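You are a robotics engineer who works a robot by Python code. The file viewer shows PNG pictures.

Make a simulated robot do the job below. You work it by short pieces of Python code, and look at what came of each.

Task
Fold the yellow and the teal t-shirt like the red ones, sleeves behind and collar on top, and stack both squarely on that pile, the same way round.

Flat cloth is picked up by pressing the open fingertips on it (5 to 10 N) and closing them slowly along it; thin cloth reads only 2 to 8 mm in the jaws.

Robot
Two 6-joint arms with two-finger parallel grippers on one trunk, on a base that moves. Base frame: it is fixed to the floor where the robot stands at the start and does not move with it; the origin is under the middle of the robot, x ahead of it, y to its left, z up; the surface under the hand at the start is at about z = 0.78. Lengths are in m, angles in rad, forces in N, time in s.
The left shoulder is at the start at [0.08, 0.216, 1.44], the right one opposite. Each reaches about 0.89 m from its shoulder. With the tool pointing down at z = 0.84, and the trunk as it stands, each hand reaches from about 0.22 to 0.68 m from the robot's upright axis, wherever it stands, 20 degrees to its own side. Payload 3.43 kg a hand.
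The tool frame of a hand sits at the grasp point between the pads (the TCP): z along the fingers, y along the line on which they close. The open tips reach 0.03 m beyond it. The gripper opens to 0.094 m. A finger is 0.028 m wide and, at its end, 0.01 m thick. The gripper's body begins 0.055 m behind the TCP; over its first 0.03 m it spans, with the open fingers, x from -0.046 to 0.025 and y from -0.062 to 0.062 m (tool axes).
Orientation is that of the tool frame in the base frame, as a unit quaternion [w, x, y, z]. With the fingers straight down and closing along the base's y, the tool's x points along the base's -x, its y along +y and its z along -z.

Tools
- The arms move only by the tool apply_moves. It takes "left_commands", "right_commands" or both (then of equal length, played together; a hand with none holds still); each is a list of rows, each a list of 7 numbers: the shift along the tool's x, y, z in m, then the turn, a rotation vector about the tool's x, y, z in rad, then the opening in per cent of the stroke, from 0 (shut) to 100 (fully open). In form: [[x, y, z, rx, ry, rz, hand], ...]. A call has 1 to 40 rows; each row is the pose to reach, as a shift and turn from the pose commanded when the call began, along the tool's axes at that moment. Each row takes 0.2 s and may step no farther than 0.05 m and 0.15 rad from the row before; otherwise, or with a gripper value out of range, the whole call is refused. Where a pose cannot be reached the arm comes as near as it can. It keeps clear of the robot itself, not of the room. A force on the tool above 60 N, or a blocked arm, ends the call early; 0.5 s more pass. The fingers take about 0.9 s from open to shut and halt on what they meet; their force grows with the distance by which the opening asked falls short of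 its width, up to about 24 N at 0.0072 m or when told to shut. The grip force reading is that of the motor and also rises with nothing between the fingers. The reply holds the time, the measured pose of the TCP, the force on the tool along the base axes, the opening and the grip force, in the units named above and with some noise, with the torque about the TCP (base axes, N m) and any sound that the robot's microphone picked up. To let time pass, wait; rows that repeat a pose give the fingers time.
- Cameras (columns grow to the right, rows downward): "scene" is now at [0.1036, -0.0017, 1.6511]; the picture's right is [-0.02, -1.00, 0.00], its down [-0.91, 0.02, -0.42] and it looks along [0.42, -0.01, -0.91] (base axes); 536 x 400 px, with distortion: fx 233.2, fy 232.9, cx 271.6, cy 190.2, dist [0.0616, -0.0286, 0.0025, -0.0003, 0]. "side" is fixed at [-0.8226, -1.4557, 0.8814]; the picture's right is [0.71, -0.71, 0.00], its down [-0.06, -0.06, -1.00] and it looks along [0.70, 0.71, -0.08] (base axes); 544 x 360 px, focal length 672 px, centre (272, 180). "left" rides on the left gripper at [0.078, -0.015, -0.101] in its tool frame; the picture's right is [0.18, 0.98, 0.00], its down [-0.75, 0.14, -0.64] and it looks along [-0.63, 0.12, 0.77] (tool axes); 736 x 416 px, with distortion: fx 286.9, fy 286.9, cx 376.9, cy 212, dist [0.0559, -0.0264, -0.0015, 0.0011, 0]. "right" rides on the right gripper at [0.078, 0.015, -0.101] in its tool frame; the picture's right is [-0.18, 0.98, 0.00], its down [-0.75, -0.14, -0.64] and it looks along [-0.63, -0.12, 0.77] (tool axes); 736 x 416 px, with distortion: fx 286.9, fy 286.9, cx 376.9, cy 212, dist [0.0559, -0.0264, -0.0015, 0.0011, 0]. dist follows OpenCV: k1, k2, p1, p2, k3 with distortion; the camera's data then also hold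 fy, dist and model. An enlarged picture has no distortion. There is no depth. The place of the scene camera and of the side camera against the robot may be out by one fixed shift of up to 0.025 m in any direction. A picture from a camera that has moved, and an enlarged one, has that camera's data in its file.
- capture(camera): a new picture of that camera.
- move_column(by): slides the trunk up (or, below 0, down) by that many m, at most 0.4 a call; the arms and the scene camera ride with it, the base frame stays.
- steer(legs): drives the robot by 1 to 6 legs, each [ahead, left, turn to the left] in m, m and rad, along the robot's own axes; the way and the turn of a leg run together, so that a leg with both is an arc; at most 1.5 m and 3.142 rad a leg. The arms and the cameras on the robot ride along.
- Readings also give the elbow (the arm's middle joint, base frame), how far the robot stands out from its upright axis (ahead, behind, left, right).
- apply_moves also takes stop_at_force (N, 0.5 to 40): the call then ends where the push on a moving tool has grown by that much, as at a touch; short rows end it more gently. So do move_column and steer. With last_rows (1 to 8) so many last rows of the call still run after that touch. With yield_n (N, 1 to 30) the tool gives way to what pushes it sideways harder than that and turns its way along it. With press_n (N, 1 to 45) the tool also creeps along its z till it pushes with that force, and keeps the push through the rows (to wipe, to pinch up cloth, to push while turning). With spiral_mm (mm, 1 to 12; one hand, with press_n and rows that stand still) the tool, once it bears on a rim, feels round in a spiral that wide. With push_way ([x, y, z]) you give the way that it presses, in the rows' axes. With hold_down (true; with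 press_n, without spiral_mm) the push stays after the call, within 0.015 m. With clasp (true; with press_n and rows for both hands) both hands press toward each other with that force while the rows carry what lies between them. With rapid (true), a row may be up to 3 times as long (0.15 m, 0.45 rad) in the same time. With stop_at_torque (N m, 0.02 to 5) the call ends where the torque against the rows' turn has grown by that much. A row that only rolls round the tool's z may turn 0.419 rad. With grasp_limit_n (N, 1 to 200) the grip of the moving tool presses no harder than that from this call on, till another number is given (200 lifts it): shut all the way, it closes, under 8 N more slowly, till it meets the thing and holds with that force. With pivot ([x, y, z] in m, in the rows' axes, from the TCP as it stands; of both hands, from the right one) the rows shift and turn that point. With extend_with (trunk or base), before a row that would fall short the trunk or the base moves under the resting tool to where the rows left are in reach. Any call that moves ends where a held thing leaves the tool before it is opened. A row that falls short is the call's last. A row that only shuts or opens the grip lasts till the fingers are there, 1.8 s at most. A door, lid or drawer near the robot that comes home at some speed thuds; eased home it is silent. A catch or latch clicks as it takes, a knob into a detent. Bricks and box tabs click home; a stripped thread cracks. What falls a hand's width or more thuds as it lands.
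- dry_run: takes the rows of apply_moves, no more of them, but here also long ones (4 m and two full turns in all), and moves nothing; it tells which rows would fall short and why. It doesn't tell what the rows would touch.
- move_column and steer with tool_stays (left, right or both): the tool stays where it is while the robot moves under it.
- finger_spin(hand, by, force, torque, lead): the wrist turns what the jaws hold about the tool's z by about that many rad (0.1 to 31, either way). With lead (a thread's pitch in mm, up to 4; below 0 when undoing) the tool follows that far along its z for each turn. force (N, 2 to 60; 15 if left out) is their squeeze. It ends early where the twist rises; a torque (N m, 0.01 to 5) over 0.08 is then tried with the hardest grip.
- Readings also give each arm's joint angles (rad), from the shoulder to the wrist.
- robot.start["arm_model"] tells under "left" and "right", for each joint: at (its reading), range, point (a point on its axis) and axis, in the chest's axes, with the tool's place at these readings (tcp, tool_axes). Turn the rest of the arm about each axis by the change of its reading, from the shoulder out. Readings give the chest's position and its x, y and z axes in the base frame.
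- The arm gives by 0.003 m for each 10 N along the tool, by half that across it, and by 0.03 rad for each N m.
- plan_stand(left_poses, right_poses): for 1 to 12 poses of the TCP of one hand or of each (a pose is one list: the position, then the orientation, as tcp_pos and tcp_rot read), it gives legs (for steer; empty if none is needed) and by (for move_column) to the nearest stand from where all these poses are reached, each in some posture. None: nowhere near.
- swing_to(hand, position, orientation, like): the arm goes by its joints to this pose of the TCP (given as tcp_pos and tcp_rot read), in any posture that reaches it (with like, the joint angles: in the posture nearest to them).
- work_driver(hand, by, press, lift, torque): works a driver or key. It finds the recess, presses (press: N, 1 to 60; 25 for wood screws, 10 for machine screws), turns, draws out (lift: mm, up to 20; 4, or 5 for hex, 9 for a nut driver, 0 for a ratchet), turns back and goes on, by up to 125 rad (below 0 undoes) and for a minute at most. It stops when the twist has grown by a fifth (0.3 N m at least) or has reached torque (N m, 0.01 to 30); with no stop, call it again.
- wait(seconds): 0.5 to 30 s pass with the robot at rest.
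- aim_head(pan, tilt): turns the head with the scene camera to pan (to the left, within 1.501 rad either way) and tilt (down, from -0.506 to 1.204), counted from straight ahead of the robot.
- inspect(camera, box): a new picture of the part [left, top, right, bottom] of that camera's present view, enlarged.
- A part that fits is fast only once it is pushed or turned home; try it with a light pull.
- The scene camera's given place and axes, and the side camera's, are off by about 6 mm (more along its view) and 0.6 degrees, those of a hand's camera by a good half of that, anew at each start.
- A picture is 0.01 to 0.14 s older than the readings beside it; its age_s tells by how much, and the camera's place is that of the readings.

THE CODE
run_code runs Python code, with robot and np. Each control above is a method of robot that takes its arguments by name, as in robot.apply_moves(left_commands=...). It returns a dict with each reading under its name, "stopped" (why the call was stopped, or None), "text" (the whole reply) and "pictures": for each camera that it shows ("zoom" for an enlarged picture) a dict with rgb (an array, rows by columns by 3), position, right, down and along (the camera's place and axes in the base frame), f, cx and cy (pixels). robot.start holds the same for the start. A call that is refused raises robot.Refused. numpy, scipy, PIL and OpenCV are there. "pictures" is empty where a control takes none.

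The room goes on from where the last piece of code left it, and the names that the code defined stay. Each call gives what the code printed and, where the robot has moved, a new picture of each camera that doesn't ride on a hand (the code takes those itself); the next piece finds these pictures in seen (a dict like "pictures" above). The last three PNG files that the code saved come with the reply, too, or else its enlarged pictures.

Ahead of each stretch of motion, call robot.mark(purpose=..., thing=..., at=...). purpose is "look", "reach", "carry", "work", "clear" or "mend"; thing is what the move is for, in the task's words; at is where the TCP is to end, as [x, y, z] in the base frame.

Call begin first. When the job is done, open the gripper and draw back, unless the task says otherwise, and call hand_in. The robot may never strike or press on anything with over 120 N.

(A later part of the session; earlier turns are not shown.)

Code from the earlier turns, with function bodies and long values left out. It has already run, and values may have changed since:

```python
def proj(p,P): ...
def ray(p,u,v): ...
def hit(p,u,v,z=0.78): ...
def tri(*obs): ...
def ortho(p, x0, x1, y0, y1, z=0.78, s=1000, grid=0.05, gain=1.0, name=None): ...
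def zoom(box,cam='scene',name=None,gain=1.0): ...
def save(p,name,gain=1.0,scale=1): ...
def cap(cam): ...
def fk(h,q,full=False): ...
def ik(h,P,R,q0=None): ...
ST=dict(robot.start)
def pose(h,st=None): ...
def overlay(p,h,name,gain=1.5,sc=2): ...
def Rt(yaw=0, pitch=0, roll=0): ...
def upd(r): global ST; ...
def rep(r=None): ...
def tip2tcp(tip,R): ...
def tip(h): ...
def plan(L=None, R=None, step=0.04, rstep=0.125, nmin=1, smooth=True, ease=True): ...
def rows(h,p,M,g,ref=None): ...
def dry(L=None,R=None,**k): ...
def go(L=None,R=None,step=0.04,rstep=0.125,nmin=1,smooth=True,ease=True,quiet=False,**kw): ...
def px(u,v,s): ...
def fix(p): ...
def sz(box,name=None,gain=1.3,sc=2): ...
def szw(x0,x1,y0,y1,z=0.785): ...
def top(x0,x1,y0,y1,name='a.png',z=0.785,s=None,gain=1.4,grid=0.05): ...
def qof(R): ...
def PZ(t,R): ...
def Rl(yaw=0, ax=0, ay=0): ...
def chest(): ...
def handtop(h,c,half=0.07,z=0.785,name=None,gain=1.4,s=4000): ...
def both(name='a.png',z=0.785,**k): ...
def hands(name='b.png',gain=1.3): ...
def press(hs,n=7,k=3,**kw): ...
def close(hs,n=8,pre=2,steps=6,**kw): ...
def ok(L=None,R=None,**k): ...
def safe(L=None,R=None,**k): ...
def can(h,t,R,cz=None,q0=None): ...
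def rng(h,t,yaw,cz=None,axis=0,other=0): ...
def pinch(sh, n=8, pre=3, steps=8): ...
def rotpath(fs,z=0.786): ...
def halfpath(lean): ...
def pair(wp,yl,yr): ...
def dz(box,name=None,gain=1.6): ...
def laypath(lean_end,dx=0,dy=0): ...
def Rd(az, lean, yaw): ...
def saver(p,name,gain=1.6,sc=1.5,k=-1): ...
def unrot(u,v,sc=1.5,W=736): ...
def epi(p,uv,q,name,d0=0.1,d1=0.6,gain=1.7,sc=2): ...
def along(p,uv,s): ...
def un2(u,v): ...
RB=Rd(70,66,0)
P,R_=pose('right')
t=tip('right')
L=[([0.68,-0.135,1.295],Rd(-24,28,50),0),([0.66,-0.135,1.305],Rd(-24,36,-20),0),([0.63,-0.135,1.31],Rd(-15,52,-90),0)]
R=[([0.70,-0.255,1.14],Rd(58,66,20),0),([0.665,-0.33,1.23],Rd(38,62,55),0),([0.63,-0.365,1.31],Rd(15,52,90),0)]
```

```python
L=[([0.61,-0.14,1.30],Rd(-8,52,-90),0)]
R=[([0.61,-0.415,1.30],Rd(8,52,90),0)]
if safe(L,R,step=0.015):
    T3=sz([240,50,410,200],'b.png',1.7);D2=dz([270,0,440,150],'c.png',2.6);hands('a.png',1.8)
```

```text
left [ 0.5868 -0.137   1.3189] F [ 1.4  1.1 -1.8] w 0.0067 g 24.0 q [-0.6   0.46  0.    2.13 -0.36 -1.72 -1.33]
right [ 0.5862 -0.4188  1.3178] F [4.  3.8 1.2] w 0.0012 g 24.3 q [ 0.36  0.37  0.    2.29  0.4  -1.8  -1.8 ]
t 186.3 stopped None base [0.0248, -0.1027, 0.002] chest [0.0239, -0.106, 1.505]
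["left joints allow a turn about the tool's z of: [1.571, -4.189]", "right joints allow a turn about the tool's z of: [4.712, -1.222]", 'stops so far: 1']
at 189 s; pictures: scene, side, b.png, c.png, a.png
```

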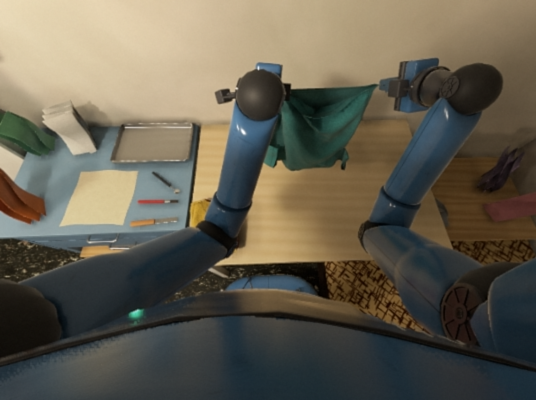

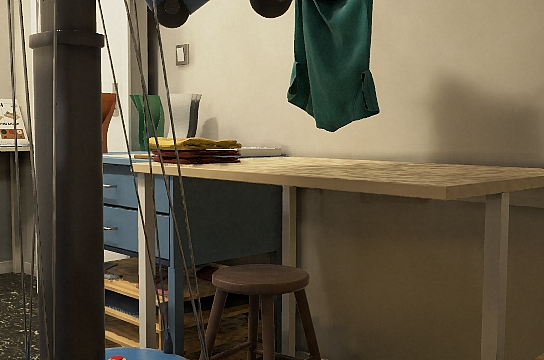

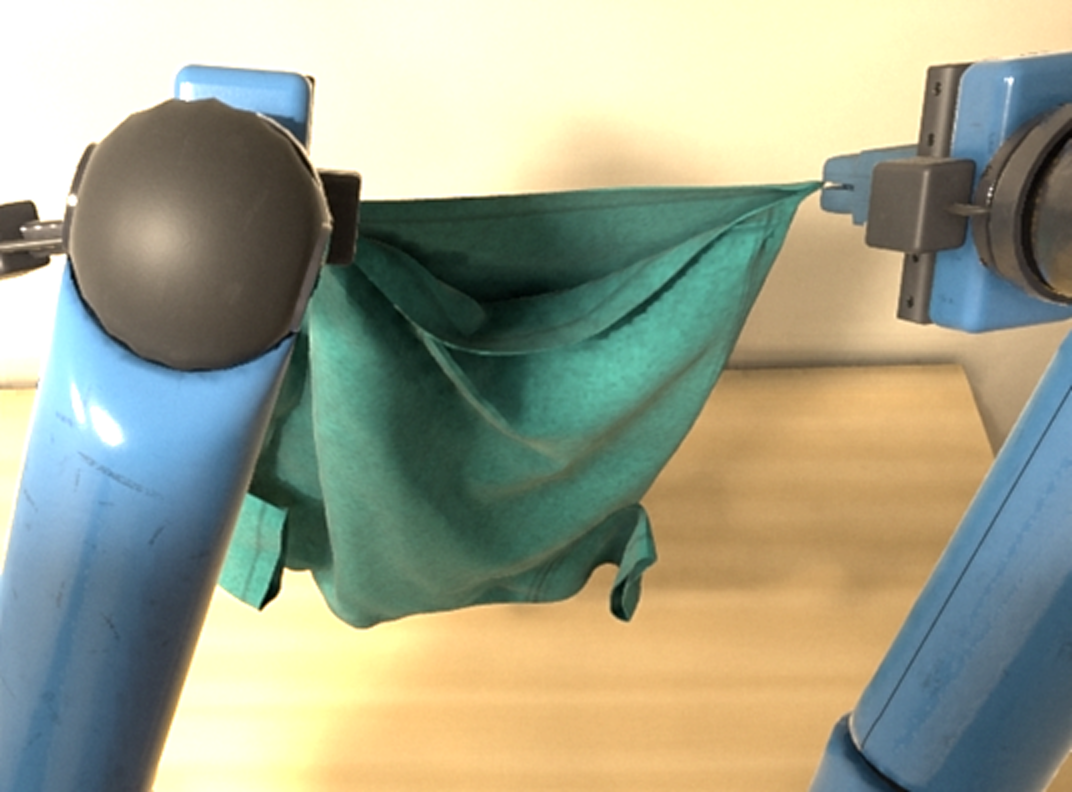

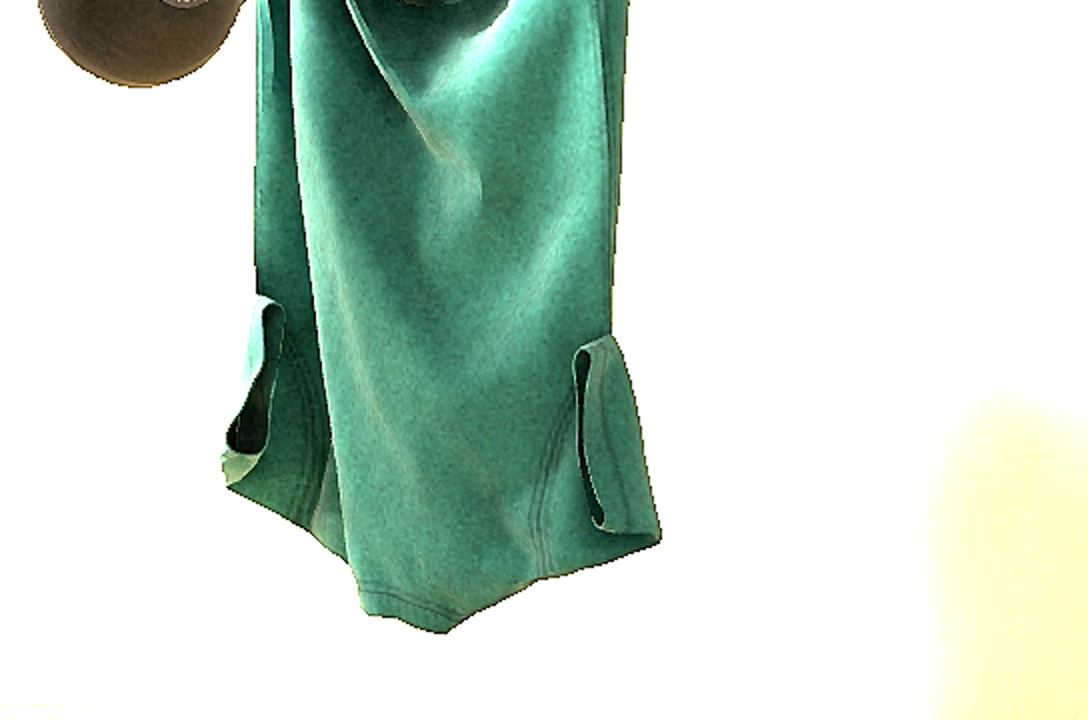

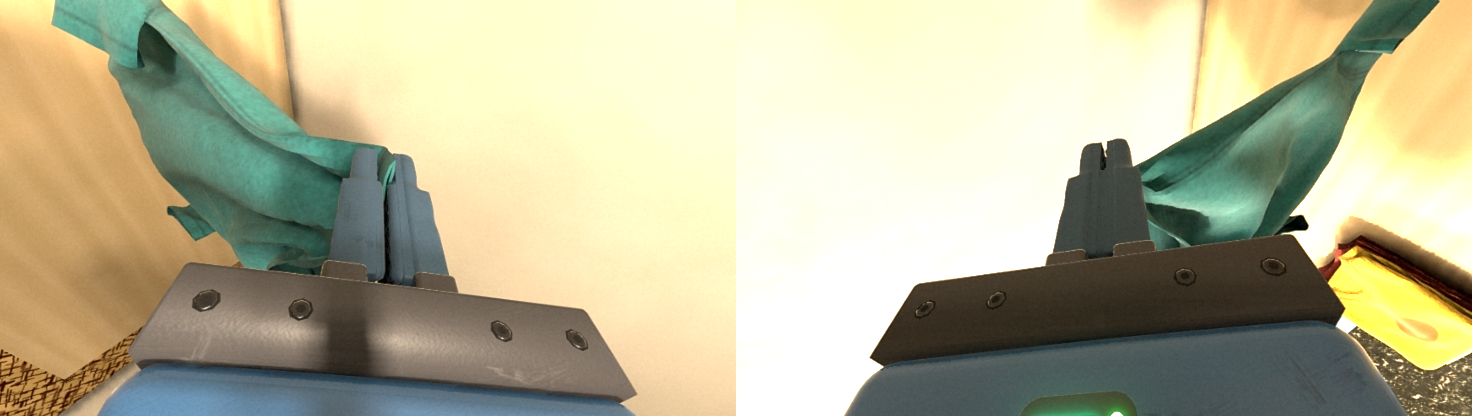

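```python
robot.mark(purpose='work',thing='teal t-shirt',at=[0.21,-0.14,0.91])
r=upd(robot.steer(legs=[[-0.30,0.015,0.0]]));rep()
if not r['stopped']:
    L=[([0.25,-0.135,1.24],Rd(-8,52,-90),0),([0.22,-0.14,1.06],Rd(-8,50,-90),0)]
    R=[([0.25,-0.407,1.24],Rd(8,52,90),0),([0.22,-0.412,1.06],Rd(8,50,90),0)]
    print(ok(L,R))
```

```text
left [ 0.2833 -0.1207  1.3202] F [ 1.8 -0.1 -2.5] w 0.0067 g 24.0 q [-0.6   0.46  0.    2.13 -0.36 -1.72 -1.33]
right [ 0.2826 -0.4029  1.3192] F [3.8 2.2 0.6] w 0.0012 g 24.4 q [ 0.35  0.37  0.    2.29  0.4  -1.8  -1.8 ]
t 192.2 stopped None base [-0.2767, -0.0889, -0.001] chest [-0.2802, -0.0901, 1.505]
True
at 193 s; pictures: scene, side
```

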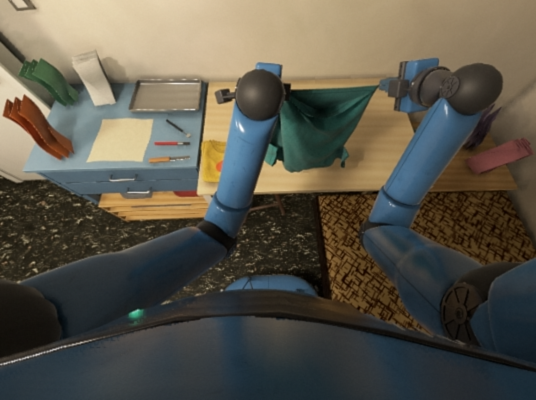

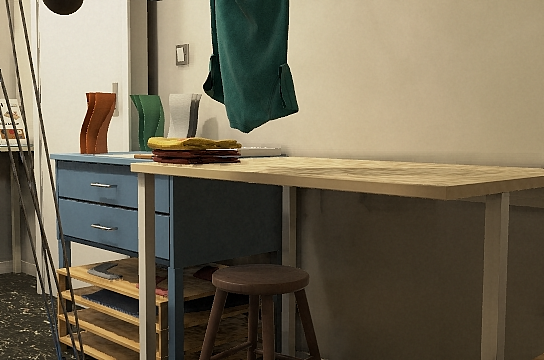

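```python
L=[([0.25,-0.135,1.265],Rd(-8,52,-90),0),([0.205,-0.14,1.18],Rd(-8,50,-90),0),([0.205,-0.145,1.07],Rd(-8,30,-90),0)]
R=[([0.25,-0.407,1.265],Rd(8,52,90),0),([0.205,-0.412,1.18],Rd(8,50,90),0),([0.205,-0.417,1.07],Rd(8,30,90),0)]
if safe(L,R,step=0.03):
    r=upd(robot.move_column(by=-0.185));rep()
    D2=dz([150,90,370,330],'c.png',2.4);hands('a.png',1.8)
```

```text
left [ 0.1923 -0.1426  1.0954] F [ 1.3  0.6 -1. ] w 0.0067 g 23.6 q [-0.72  0.14  0.    1.94 -0.27 -1.63 -1.07]
right [ 0.1931 -0.4193  1.0949] F [1.8 0.3 0.8] w 0.0012 g 24.0 q [ 0.42 -0.04  0.    2.14  0.27 -1.65 -2.04]
t 198.6 stopped None base [-0.2763, -0.089, -0.001] chest [-0.2771, -0.0905, 1.505]
["left joints allow a turn about the tool's z of: [1.92, -4.014]", "right joints allow a turn about the tool's z of: [5.061, -0.873]", 'stops so far: 1']
left [ 0.1915 -0.1434  0.911 ] F [ 1.1  0.6 -1.1] w 0.0067 g 24.4 q [-0.72  0.14  0.    1.94 -0.27 -1.63 -1.07]
right [ 0.1925 -0.4188  0.9109] F [3.3 2.5 1.2] w 0.0012 g 24.6 q [ 0.41 -0.04  0.    2.15  0.27 -1.65 -2.04]
t 201.8 stopped None base [-0.2763, -0.089, -0.001] chest [-0.2775, -0.0904, 1.3203]
at 204 s; pictures: scene, side, c.png, a.png
```

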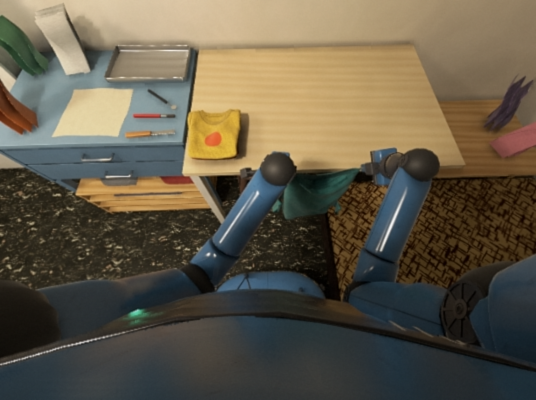

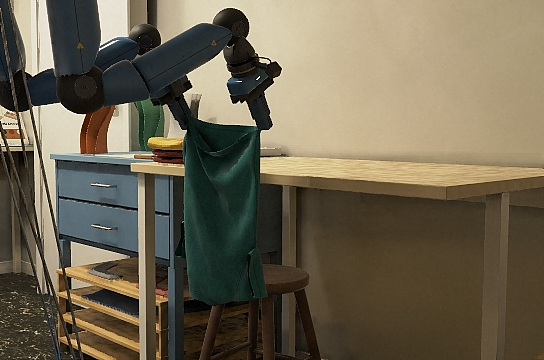

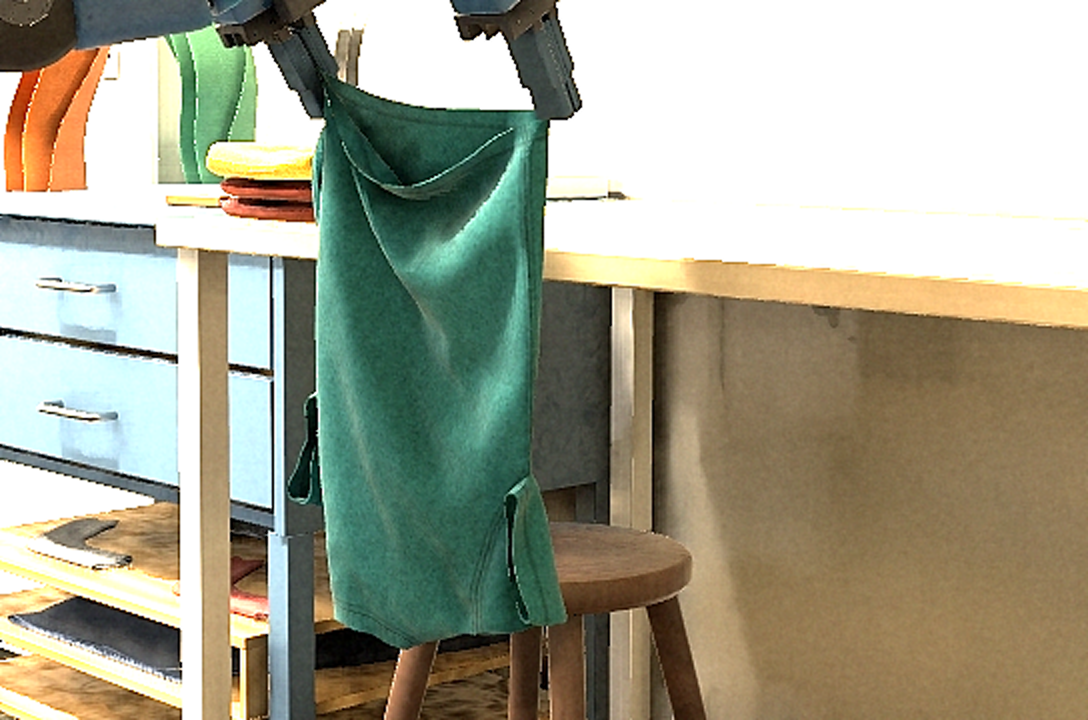

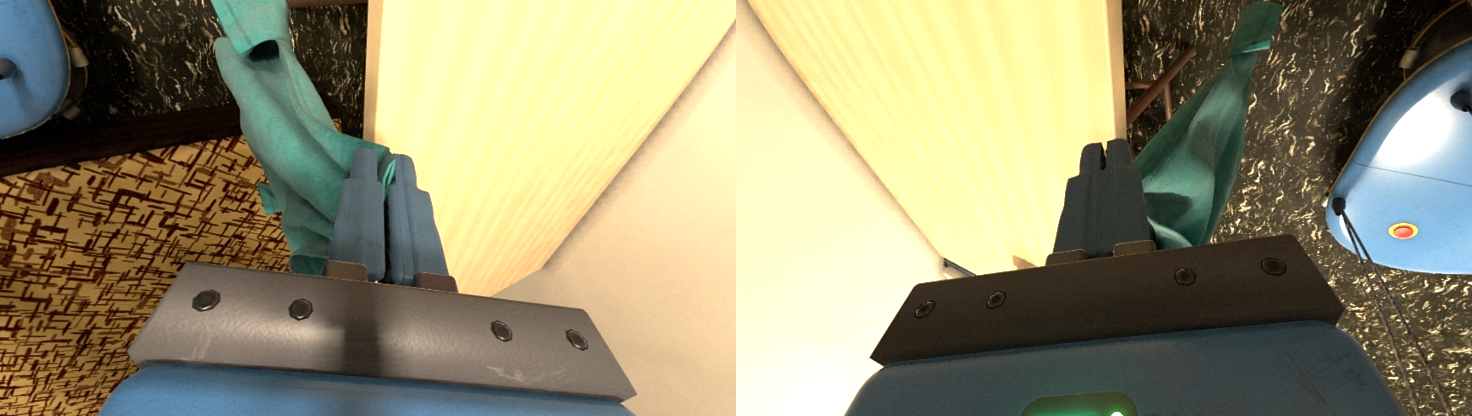

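```python
robot.mark(purpose='work',thing='teal t-shirt',at=[0.67,-0.145,0.83])
L=[([0.28,-0.143,0.845],Rd(-8,18,-90),0),([0.365,-0.143,0.82],Rd(-8,10,-90),0)]
R=[([0.28,-0.419,0.845],Rd(8,18,90),0),([0.365,-0.419,0.82],Rd(8,10,90),0)]
if safe(L,R,step=0.025):
    D2=dz([170,110,390,300],'c.png',2.4)
    if ST['right_gripper_width']>0.0007:
        r=upd(robot.steer(legs=[[0.30,-0.008,0.0]]));rep()
        top(0.17,0.78,-0.65,0.05,'a.png',gain=1.5);hands('b.png',1.6)
```

```text
left [ 0.3597 -0.141   0.849 ] F [-0.4 -0.6 -0.5] w 0.0067 g 24.5 q [-0.46  0.71  0.    0.92 -0.06 -1.46 -1.25]
right [ 0.3591 -0.4203  0.8494] F [0.  0.9 1. ] w 0.001 g 24.6 q [ 0.22  0.53  0.    1.23  0.06 -1.6  -1.93]
t 206.7 stopped None base [-0.2764, -0.089, -0.001] chest [-0.278, -0.0904, 1.3203]
["left joints allow a turn about the tool's z of: [1.745, -4.189]", "right joints allow a turn about the tool's z of: [4.887, -1.047]", 'stops so far: 1']
left [ 0.6553 -0.1516  0.8497] F [ 0.5 -0.3 -0.3] w 0.0067 g 23.7 q [-0.46  0.71  0.    0.92 -0.06 -1.46 -1.25]
right [ 0.6541 -0.4304  0.8493] F [ 1.4 -1.4  1.3] w 0.0012 g 24.2 q [ 0.22  0.53  0.    1.23  0.06 -1.6  -1.93]
t 211.4 stopped None base [0.018, -0.0967, -0.006] chest [0.0179, -0.099, 1.3203]
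at 214 s; pictures: scene, side, c.png, a.png, b.png
```

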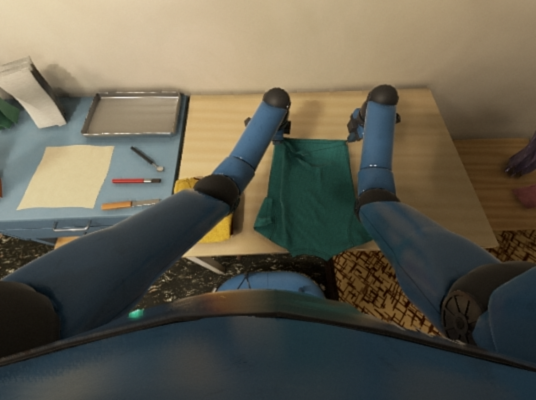

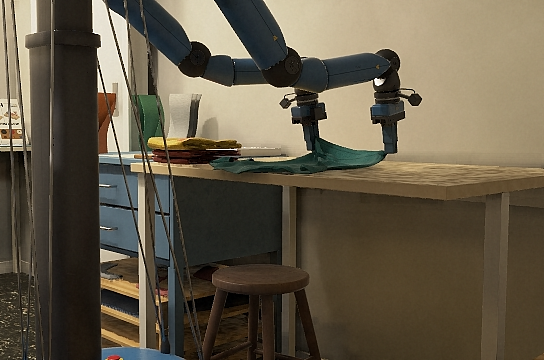

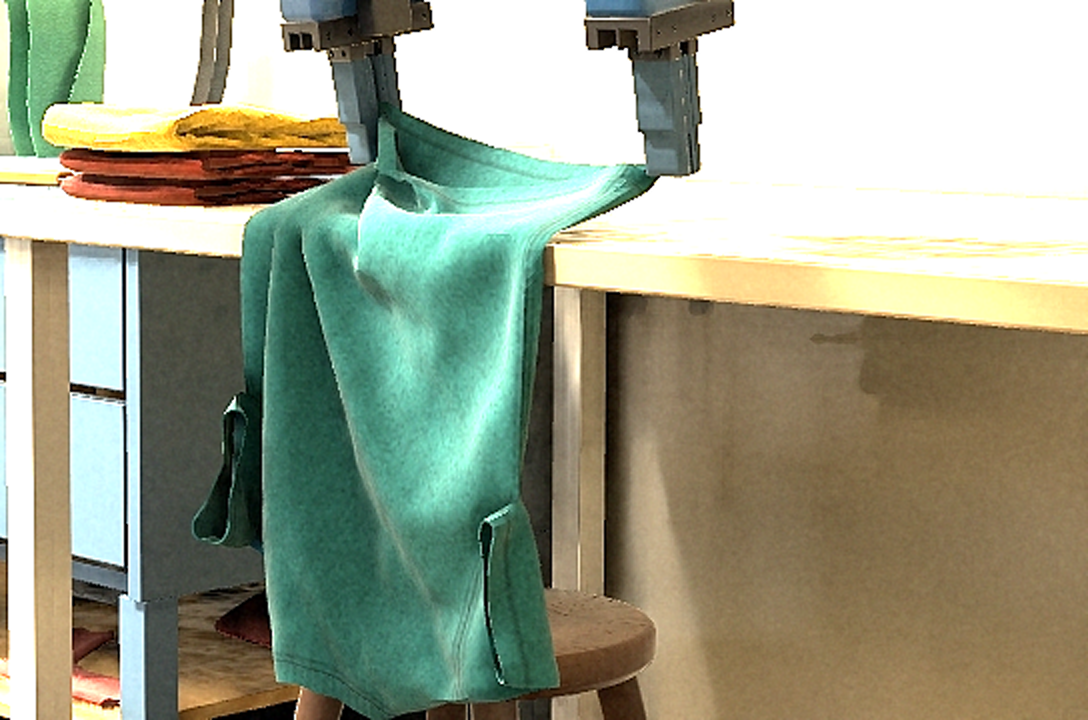

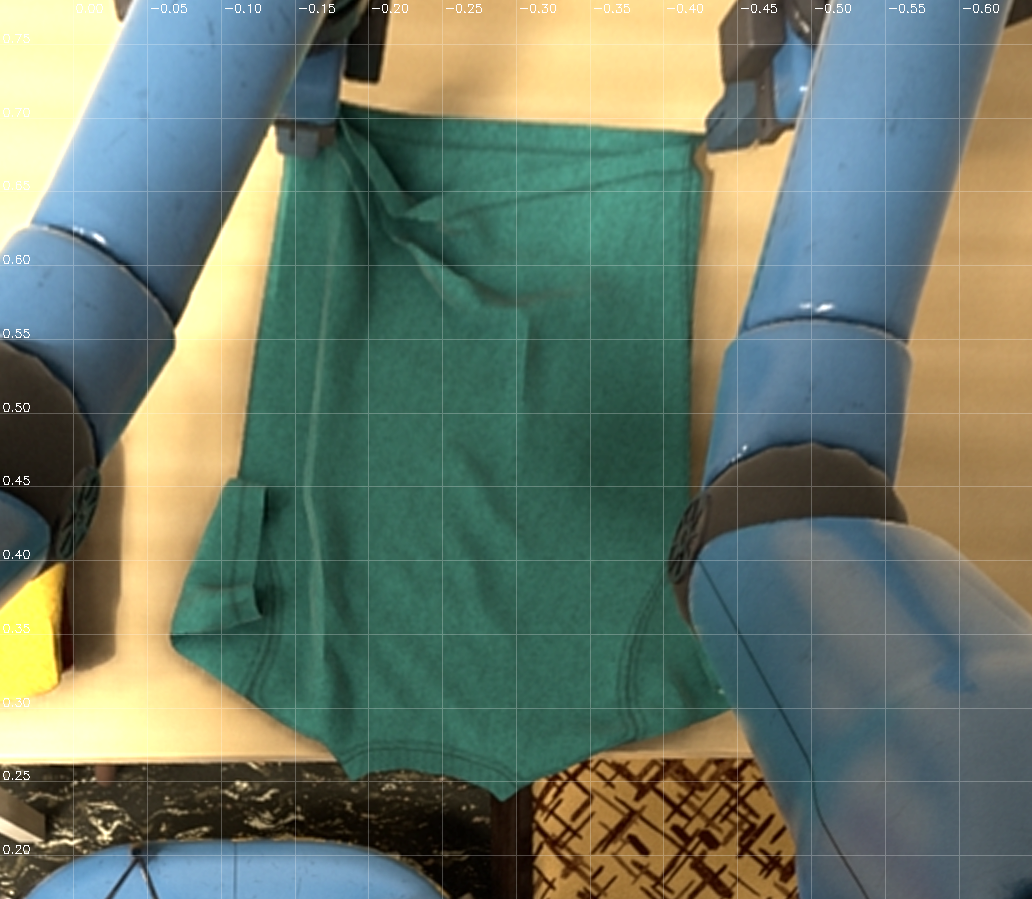

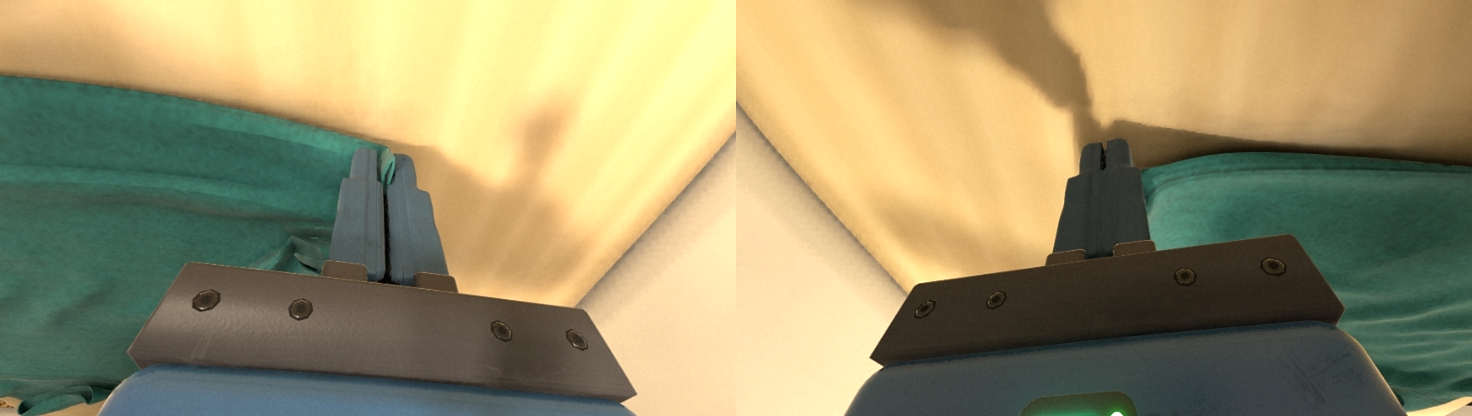

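```python
L=[([0.685,-0.14,0.80],Rd(-8,14,-90),0),([0.70,-0.136,0.79],Rd(-8,17,-90),0)]
R=[([0.68,-0.418,0.80],Rd(8,8,90),0),([0.692,-0.414,0.79],Rd(8,6,90),0)]
if safe(L,R,step=0.015,quiet=True):
    robot.mark(purpose='clear',thing='teal t-shirt',at=[0.66,-0.10,0.89])
    L=[([0.70,-0.134,0.792],Rd(-8,17,-90),30),([0.70,-0.10,0.815],Rd(-8,17,-90),34),([0.66,-0.07,0.86],Rd(-8,12,-90),40)]
    R=[([0.692,-0.415,0.792],Rd(8,6,90),25),([0.69,-0.445,0.815],Rd(8,8,90),34),([0.65,-0.50,0.86],Rd(8,8,90),40)]
    safe(L,R,step=0.02)
    TT=top(0.2,0.78,-0.62,0.05,'a.png',gain=1.6);hands('b.png',1.6);D2=dz([200,120,420,200],'c.png',2.4)
```

```text
left [ 0.6547 -0.0699  0.8894] F [ 0.3  0.3 -0.5] w 0.037 g 0.1 q [-0.34  0.58  0.    1.28 -0.04 -1.65 -1.38]
right [ 0.6459 -0.5005  0.8899] F [0.7 0.8 0. ] w 0.0372 g 0.1 q [ 0.35  0.6   0.    1.24  0.06 -1.72 -2.05]
t 221.3 stopped None base [0.0181, -0.0967, -0.006] chest [0.0194, -0.0988, 1.3203]
["left joints allow a turn about the tool's z of: [1.571, -4.363]", "right joints allow a turn about the tool's z of: [5.061, -0.873]", 'stops so far: 1']
at 221 s; pictures: scene, side, a.png, b.png, c.png
```

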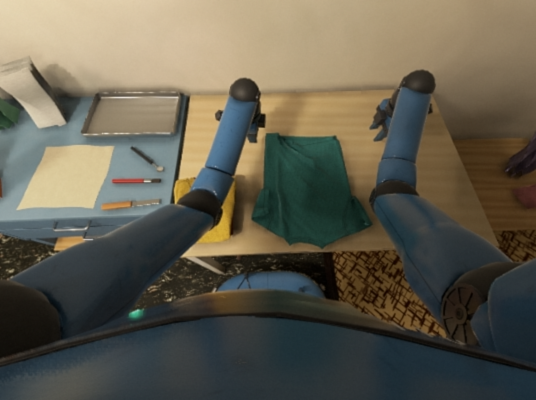

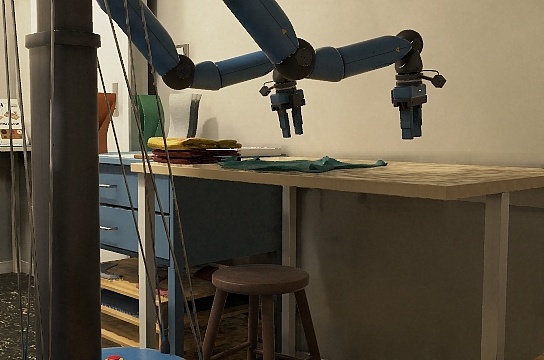

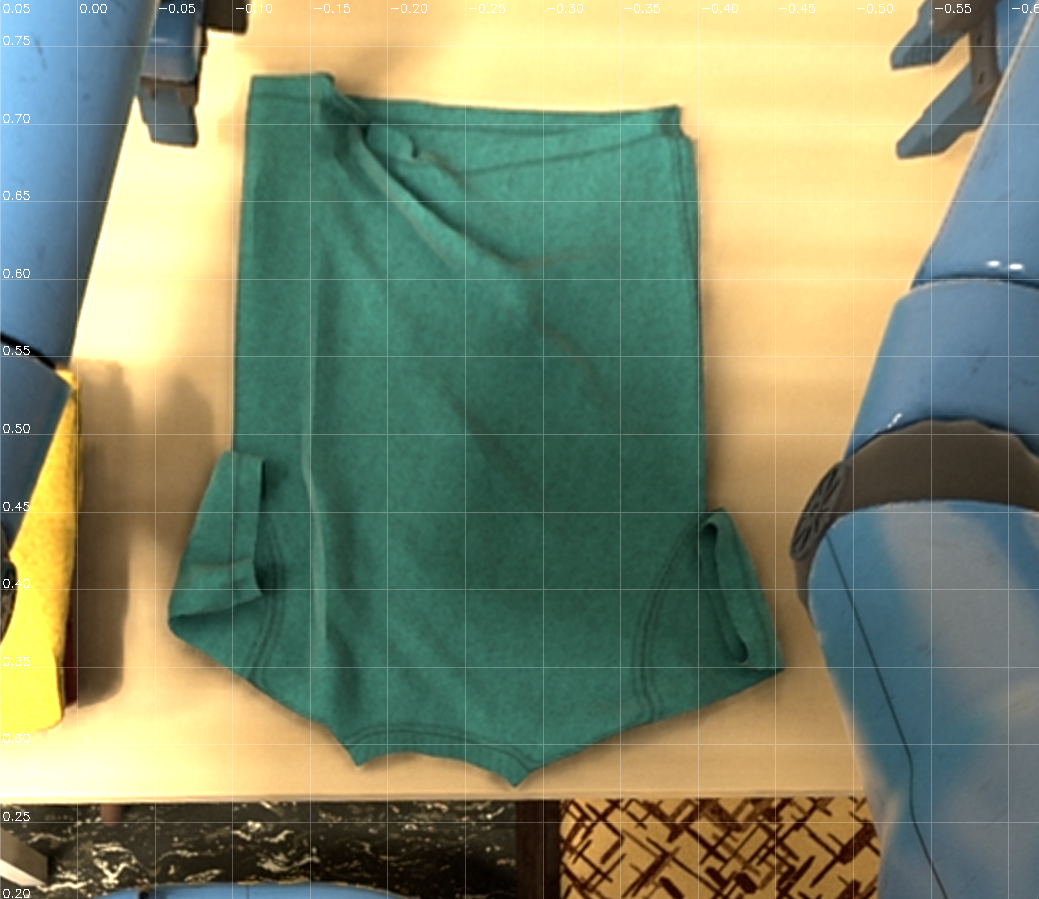

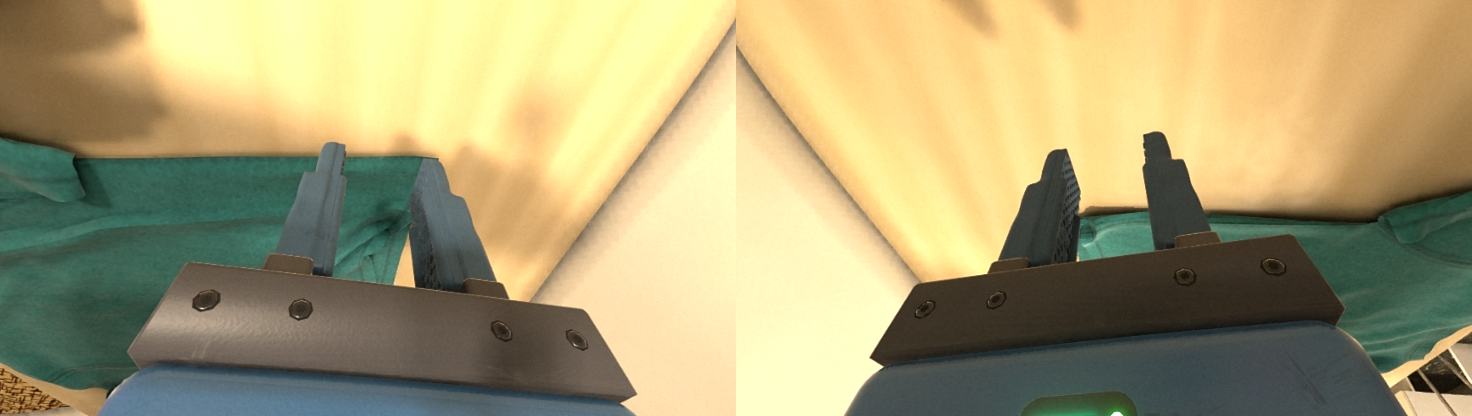

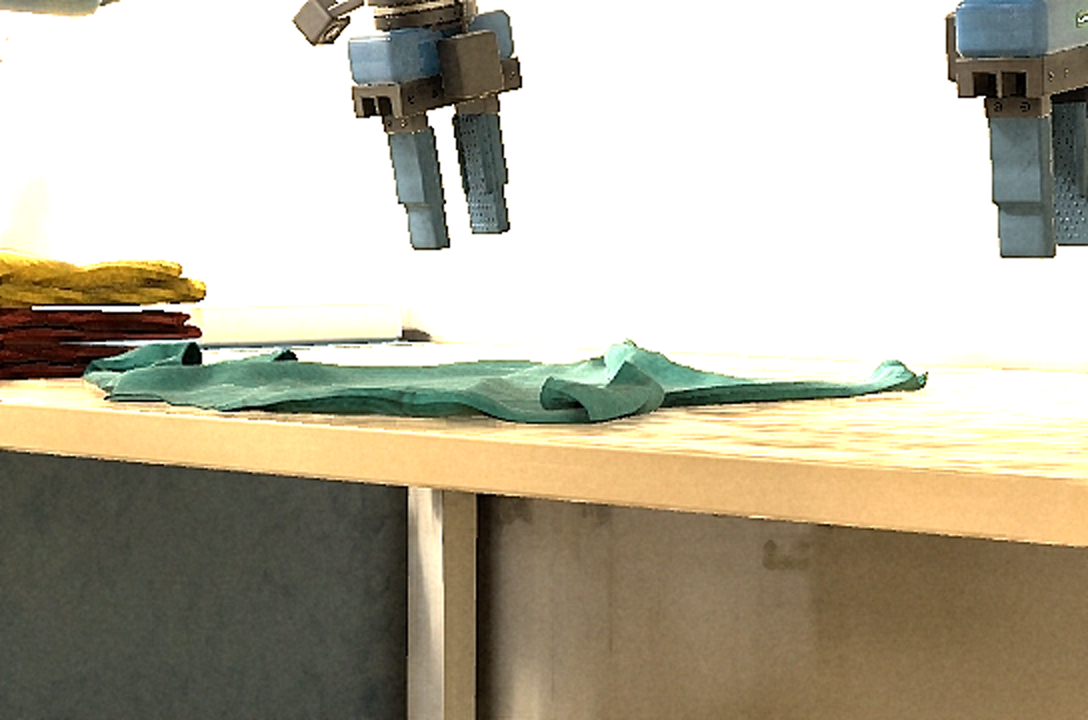

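```python
top(0.55,0.76,-0.42,-0.08,'a.png',gain=2.2);top(0.25,0.55,-0.48,-0.04,'b.png',gain=2.2)
LZ=zoom([20,130,460,380],'left');save(LZ,'c.png',2.2,1.5)
```

```text
at 221 s; pictures: a.png, b.png, c.png
```

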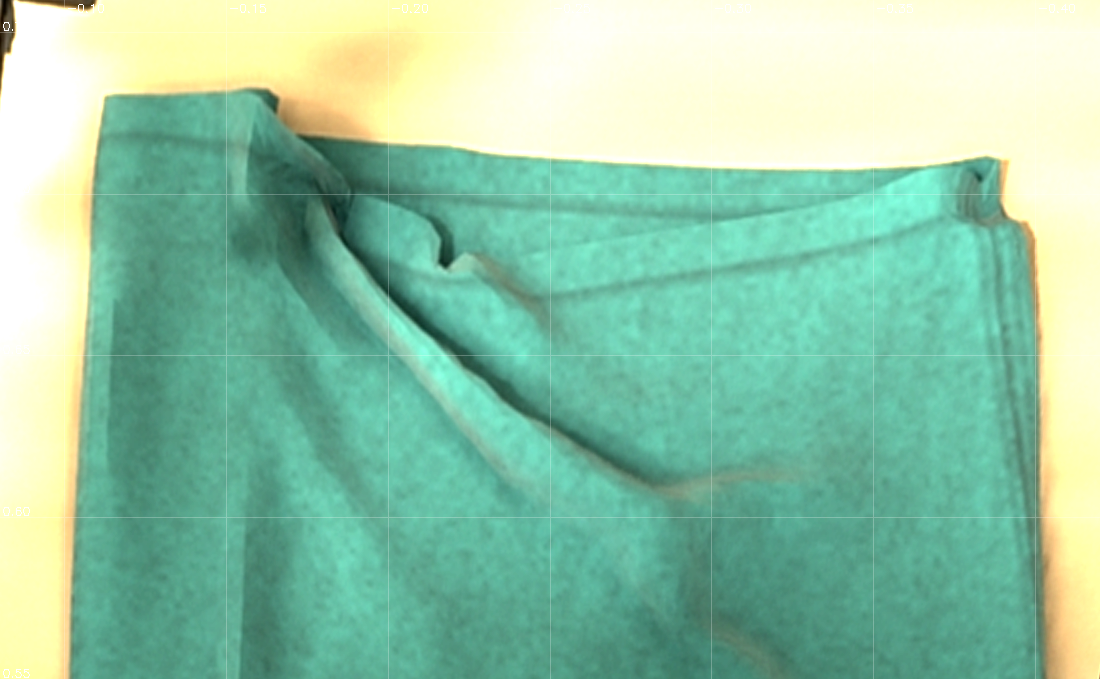

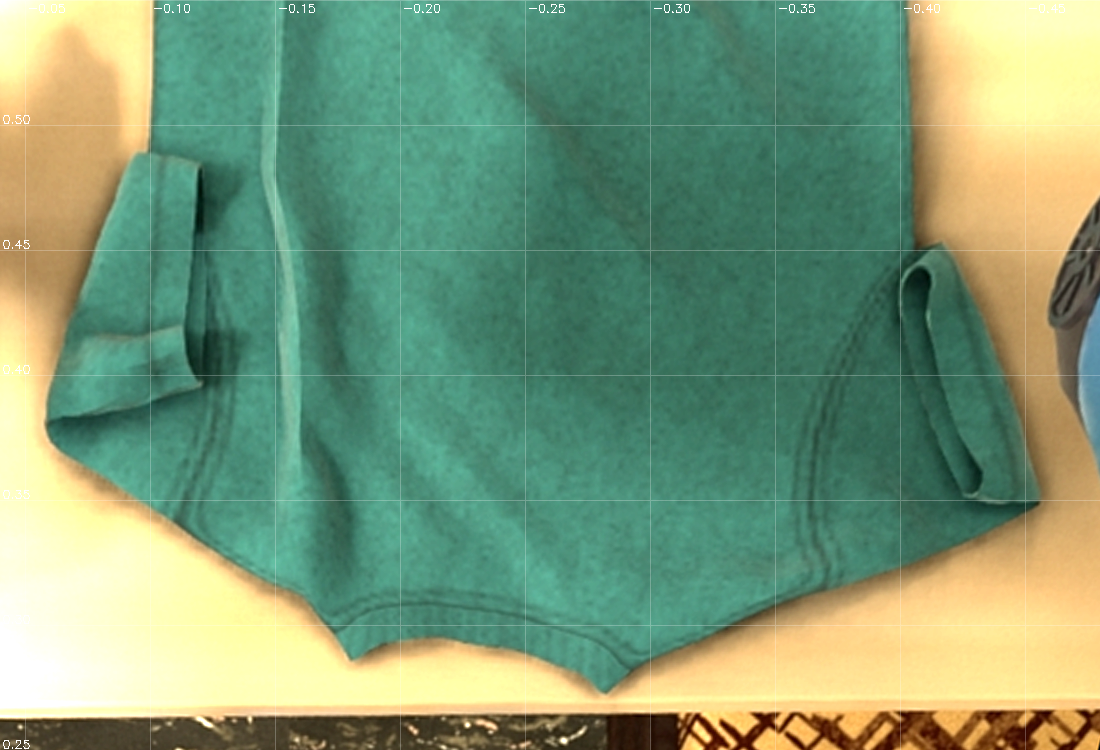

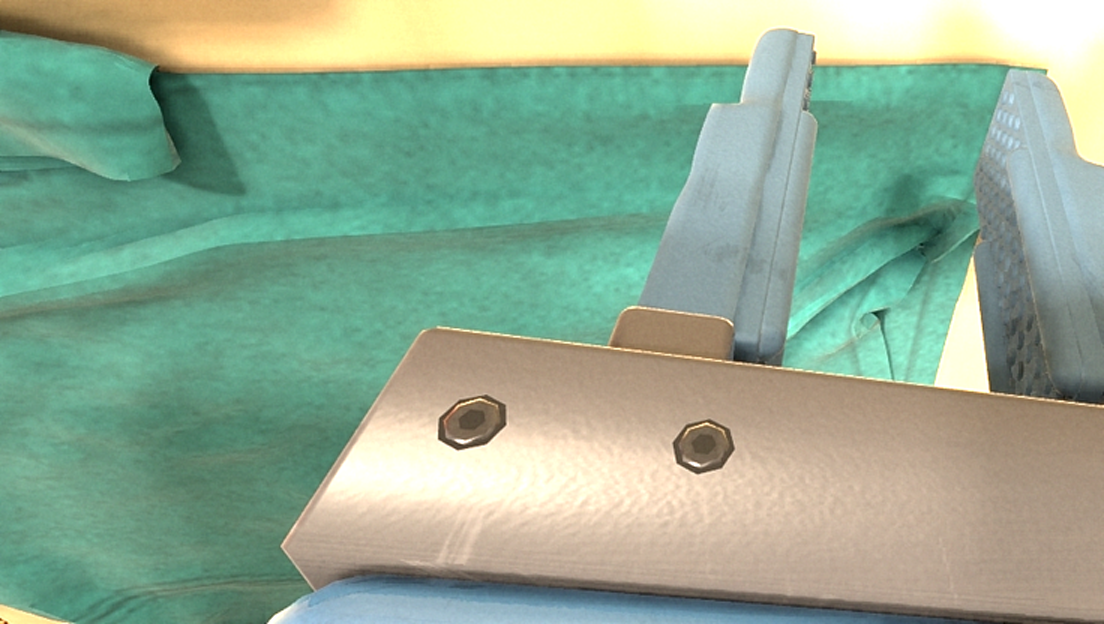

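```python
robot.mark(purpose='work',thing='teal t-shirt',at=[0.705,-0.095,0.812])
L=[([0.705,-0.126,0.862],Rl(0,9),0)];R=[([0.678,-0.378,0.862],Rl(0,2),0)]
if safe(L,R,quiet=True):
    upd(robot.move_column(by=-0.072));rep()
    press(['left','right'],n=6,k=5)
    zl,zr=tip('left')[2],tip('right')[2];print(tip('left'),tip('right'))
    both('b.png',z=0.785,half=0.09,s=3000,gain=2)
```

```text
left [ 0.7    -0.1259  0.8203] F [-0.2 -1.1 -0.6] w 0.0 g 19.0 q [-0.4   0.86  0.    0.78 -0.06 -1.49  0.4 ]
right [ 0.6766 -0.3778  0.8208] F [0.9 0.8 0. ] w 0.0 g 18.0 q [ 0.11  0.68  0.    1.12  0.   -1.76 -0.11]
t 226.0 stopped None base [0.0182, -0.0967, -0.006] chest [0.0189, -0.0988, 1.2483]
left [ 0.7013 -0.1261  0.8138] F [-1.1 -0.2  5.4] w 0.0 g 18.9 q [-0.4   0.87  0.    0.73 -0.06 -1.45  0.4 ]
right [ 0.6769 -0.3779  0.8129] F [ 0.3 -0.1  4.7] w 0.0 g 17.5 q [ 0.11  0.68  0.    1.09  0.   -1.74 -0.11]
t 227.3 stopped None base [0.0181, -0.0967, -0.006] chest [0.0176, -0.0985, 1.2484]
['chest axes: [[1.0, -0.003, 0.0009], [0.003, 1.0, -0.0002], [-0.0009, 0.0002, 1.0]]', 'head pan, tilt: [-0.024, 1.138]', 'stops so far: 1']
[ 0.70596551 -0.12621963  0.78416524] [ 0.67797952 -0.37783786  0.78291949]
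at 227 s; pictures: scene, side, b.png
```

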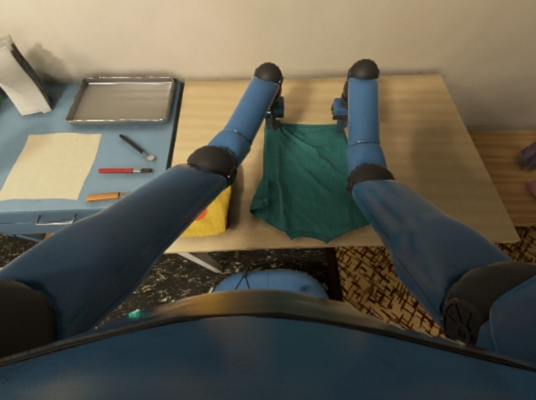

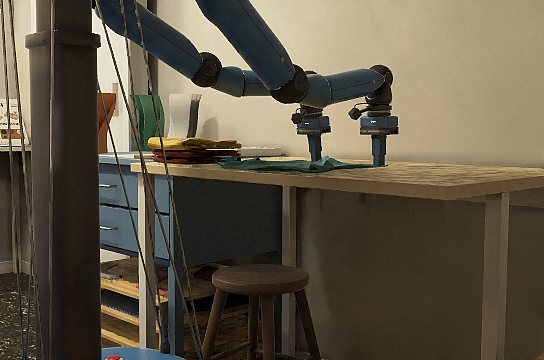

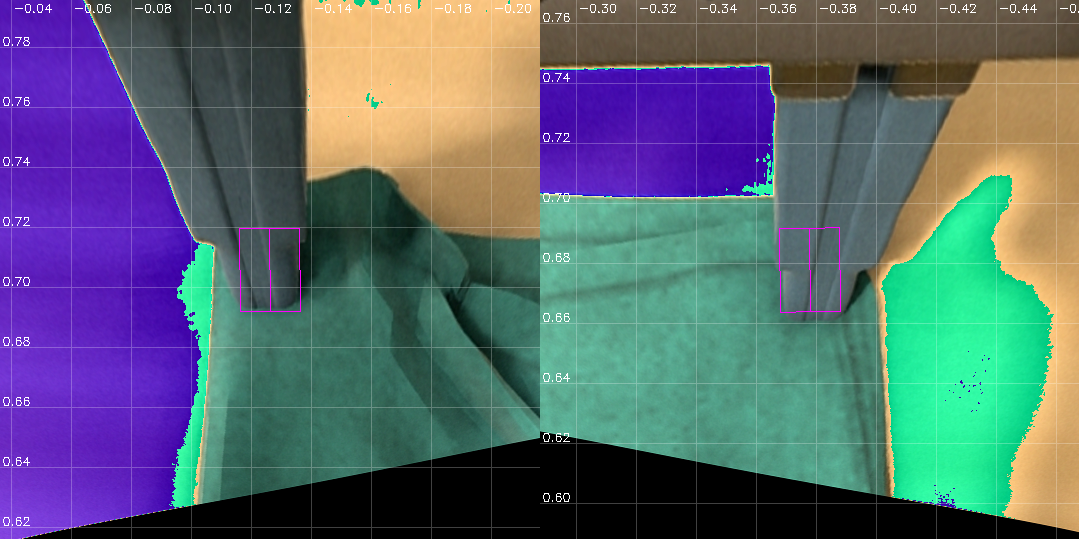

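```python
go([([0.706,-0.104,zl],None,0)],[([0.678,-0.392,zr],None,0)],nmin=6,press_n=6)
top(0.5,0.78,-0.47,-0.04,'a.png',gain=2.0);hands('b.png',1.7);
```

```text
left [ 0.7017 -0.1047  0.8138] F [ 0.1 -2.4  5.6] w 0.0 g 19.0 q [-0.37  0.83  0.    0.81 -0.06 -1.49  0.37]
right [ 0.6765 -0.3913  0.8128] F [0.6 1.6 5.3] w 0.0 g 17.6 q [ 0.13  0.69  0.    1.08  0.01 -1.73 -0.14]
t 228.9 stopped None base [0.0181, -0.0967, -0.006] chest [0.0174, -0.0985, 1.2483]
["left joints allow a turn about the tool's z of: [3.316, -2.618]", "right joints allow a turn about the tool's z of: [3.142, -2.793]", 'stops so far: 1']
at 229 s; pictures: scene, side, a.png, b.png
```

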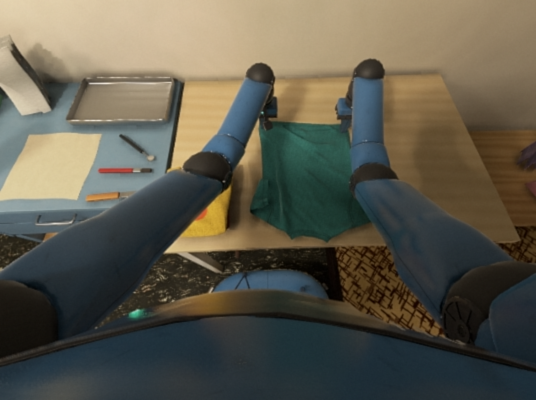

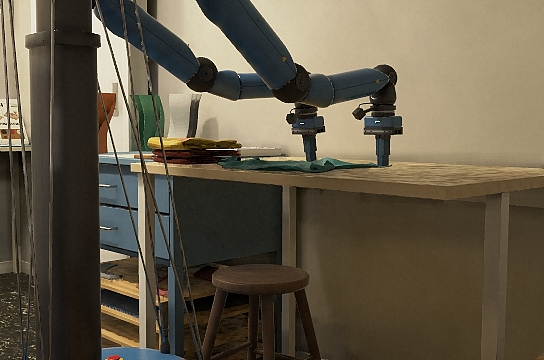

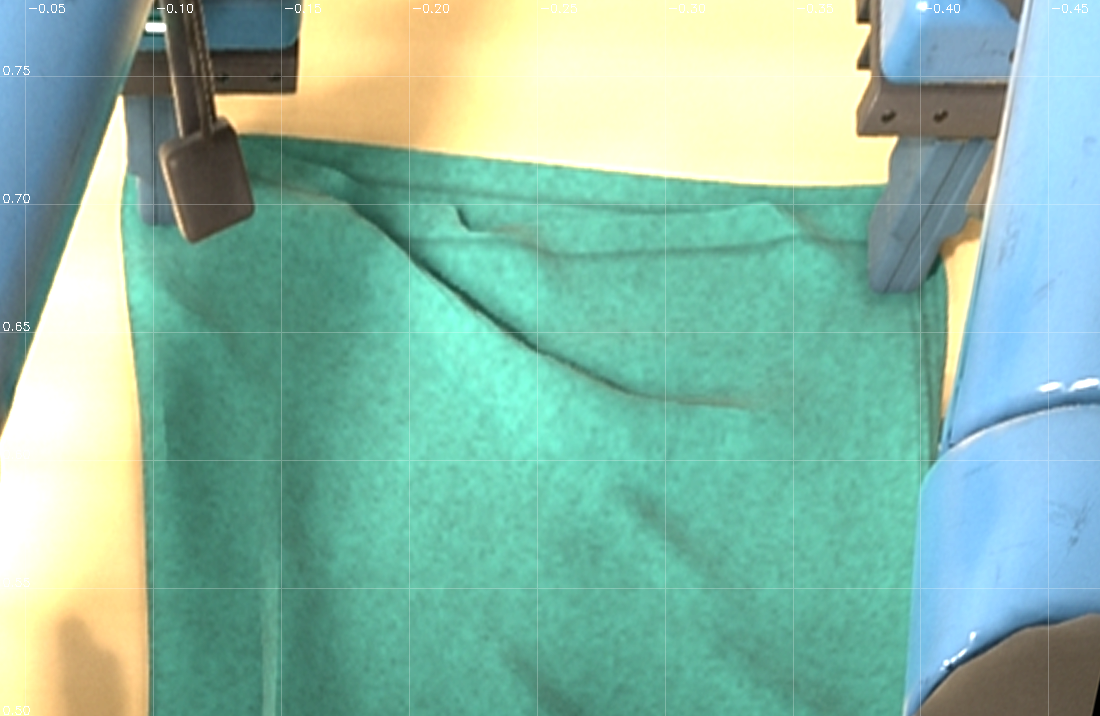

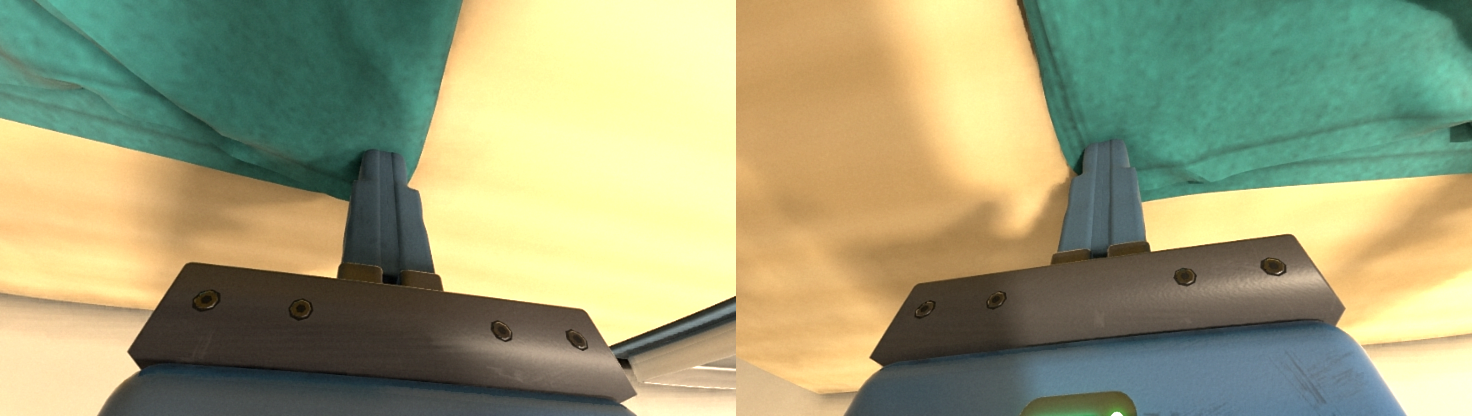

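```python
robot.mark(purpose='reach',thing='teal t-shirt',at=[0.415,-0.15,0.82])
L=[([0.706,-0.104,0.80],Rl(0,9),0),([0.708,-0.108,0.805],Rl(0,9),34),([0.71,-0.11,0.803],Rl(0,9),34)]
R=[([0.67,-0.39,0.825],Rl(0,2),10),([0.52,-0.27,0.86],Rl(0,0,35),34),([0.415,-0.165,0.832],Rl(0,0,58),34)]
if safe(L,R):
    RZ=zoom([200,40,560,260],'right');save(RZ,'a.png',2.0,1.5);D2=dz([200,125,290,185],'c.png',2.4);handtop('left',tip('left'),name='b.png',gain=1.7)
```

```text
right hand would fall short: row 4, 5, 6, 7, 8, 9, 10, 11 (row 4: joint 5 at its end (1 is at the shoulder); short by 0.022 m and 0.07 rad; another posture of the arm reaches the last pose; with extend_with the robot looks for a place from which the rows are in reach)
NOT RUN
at 229 s; pictures: scene, side
```

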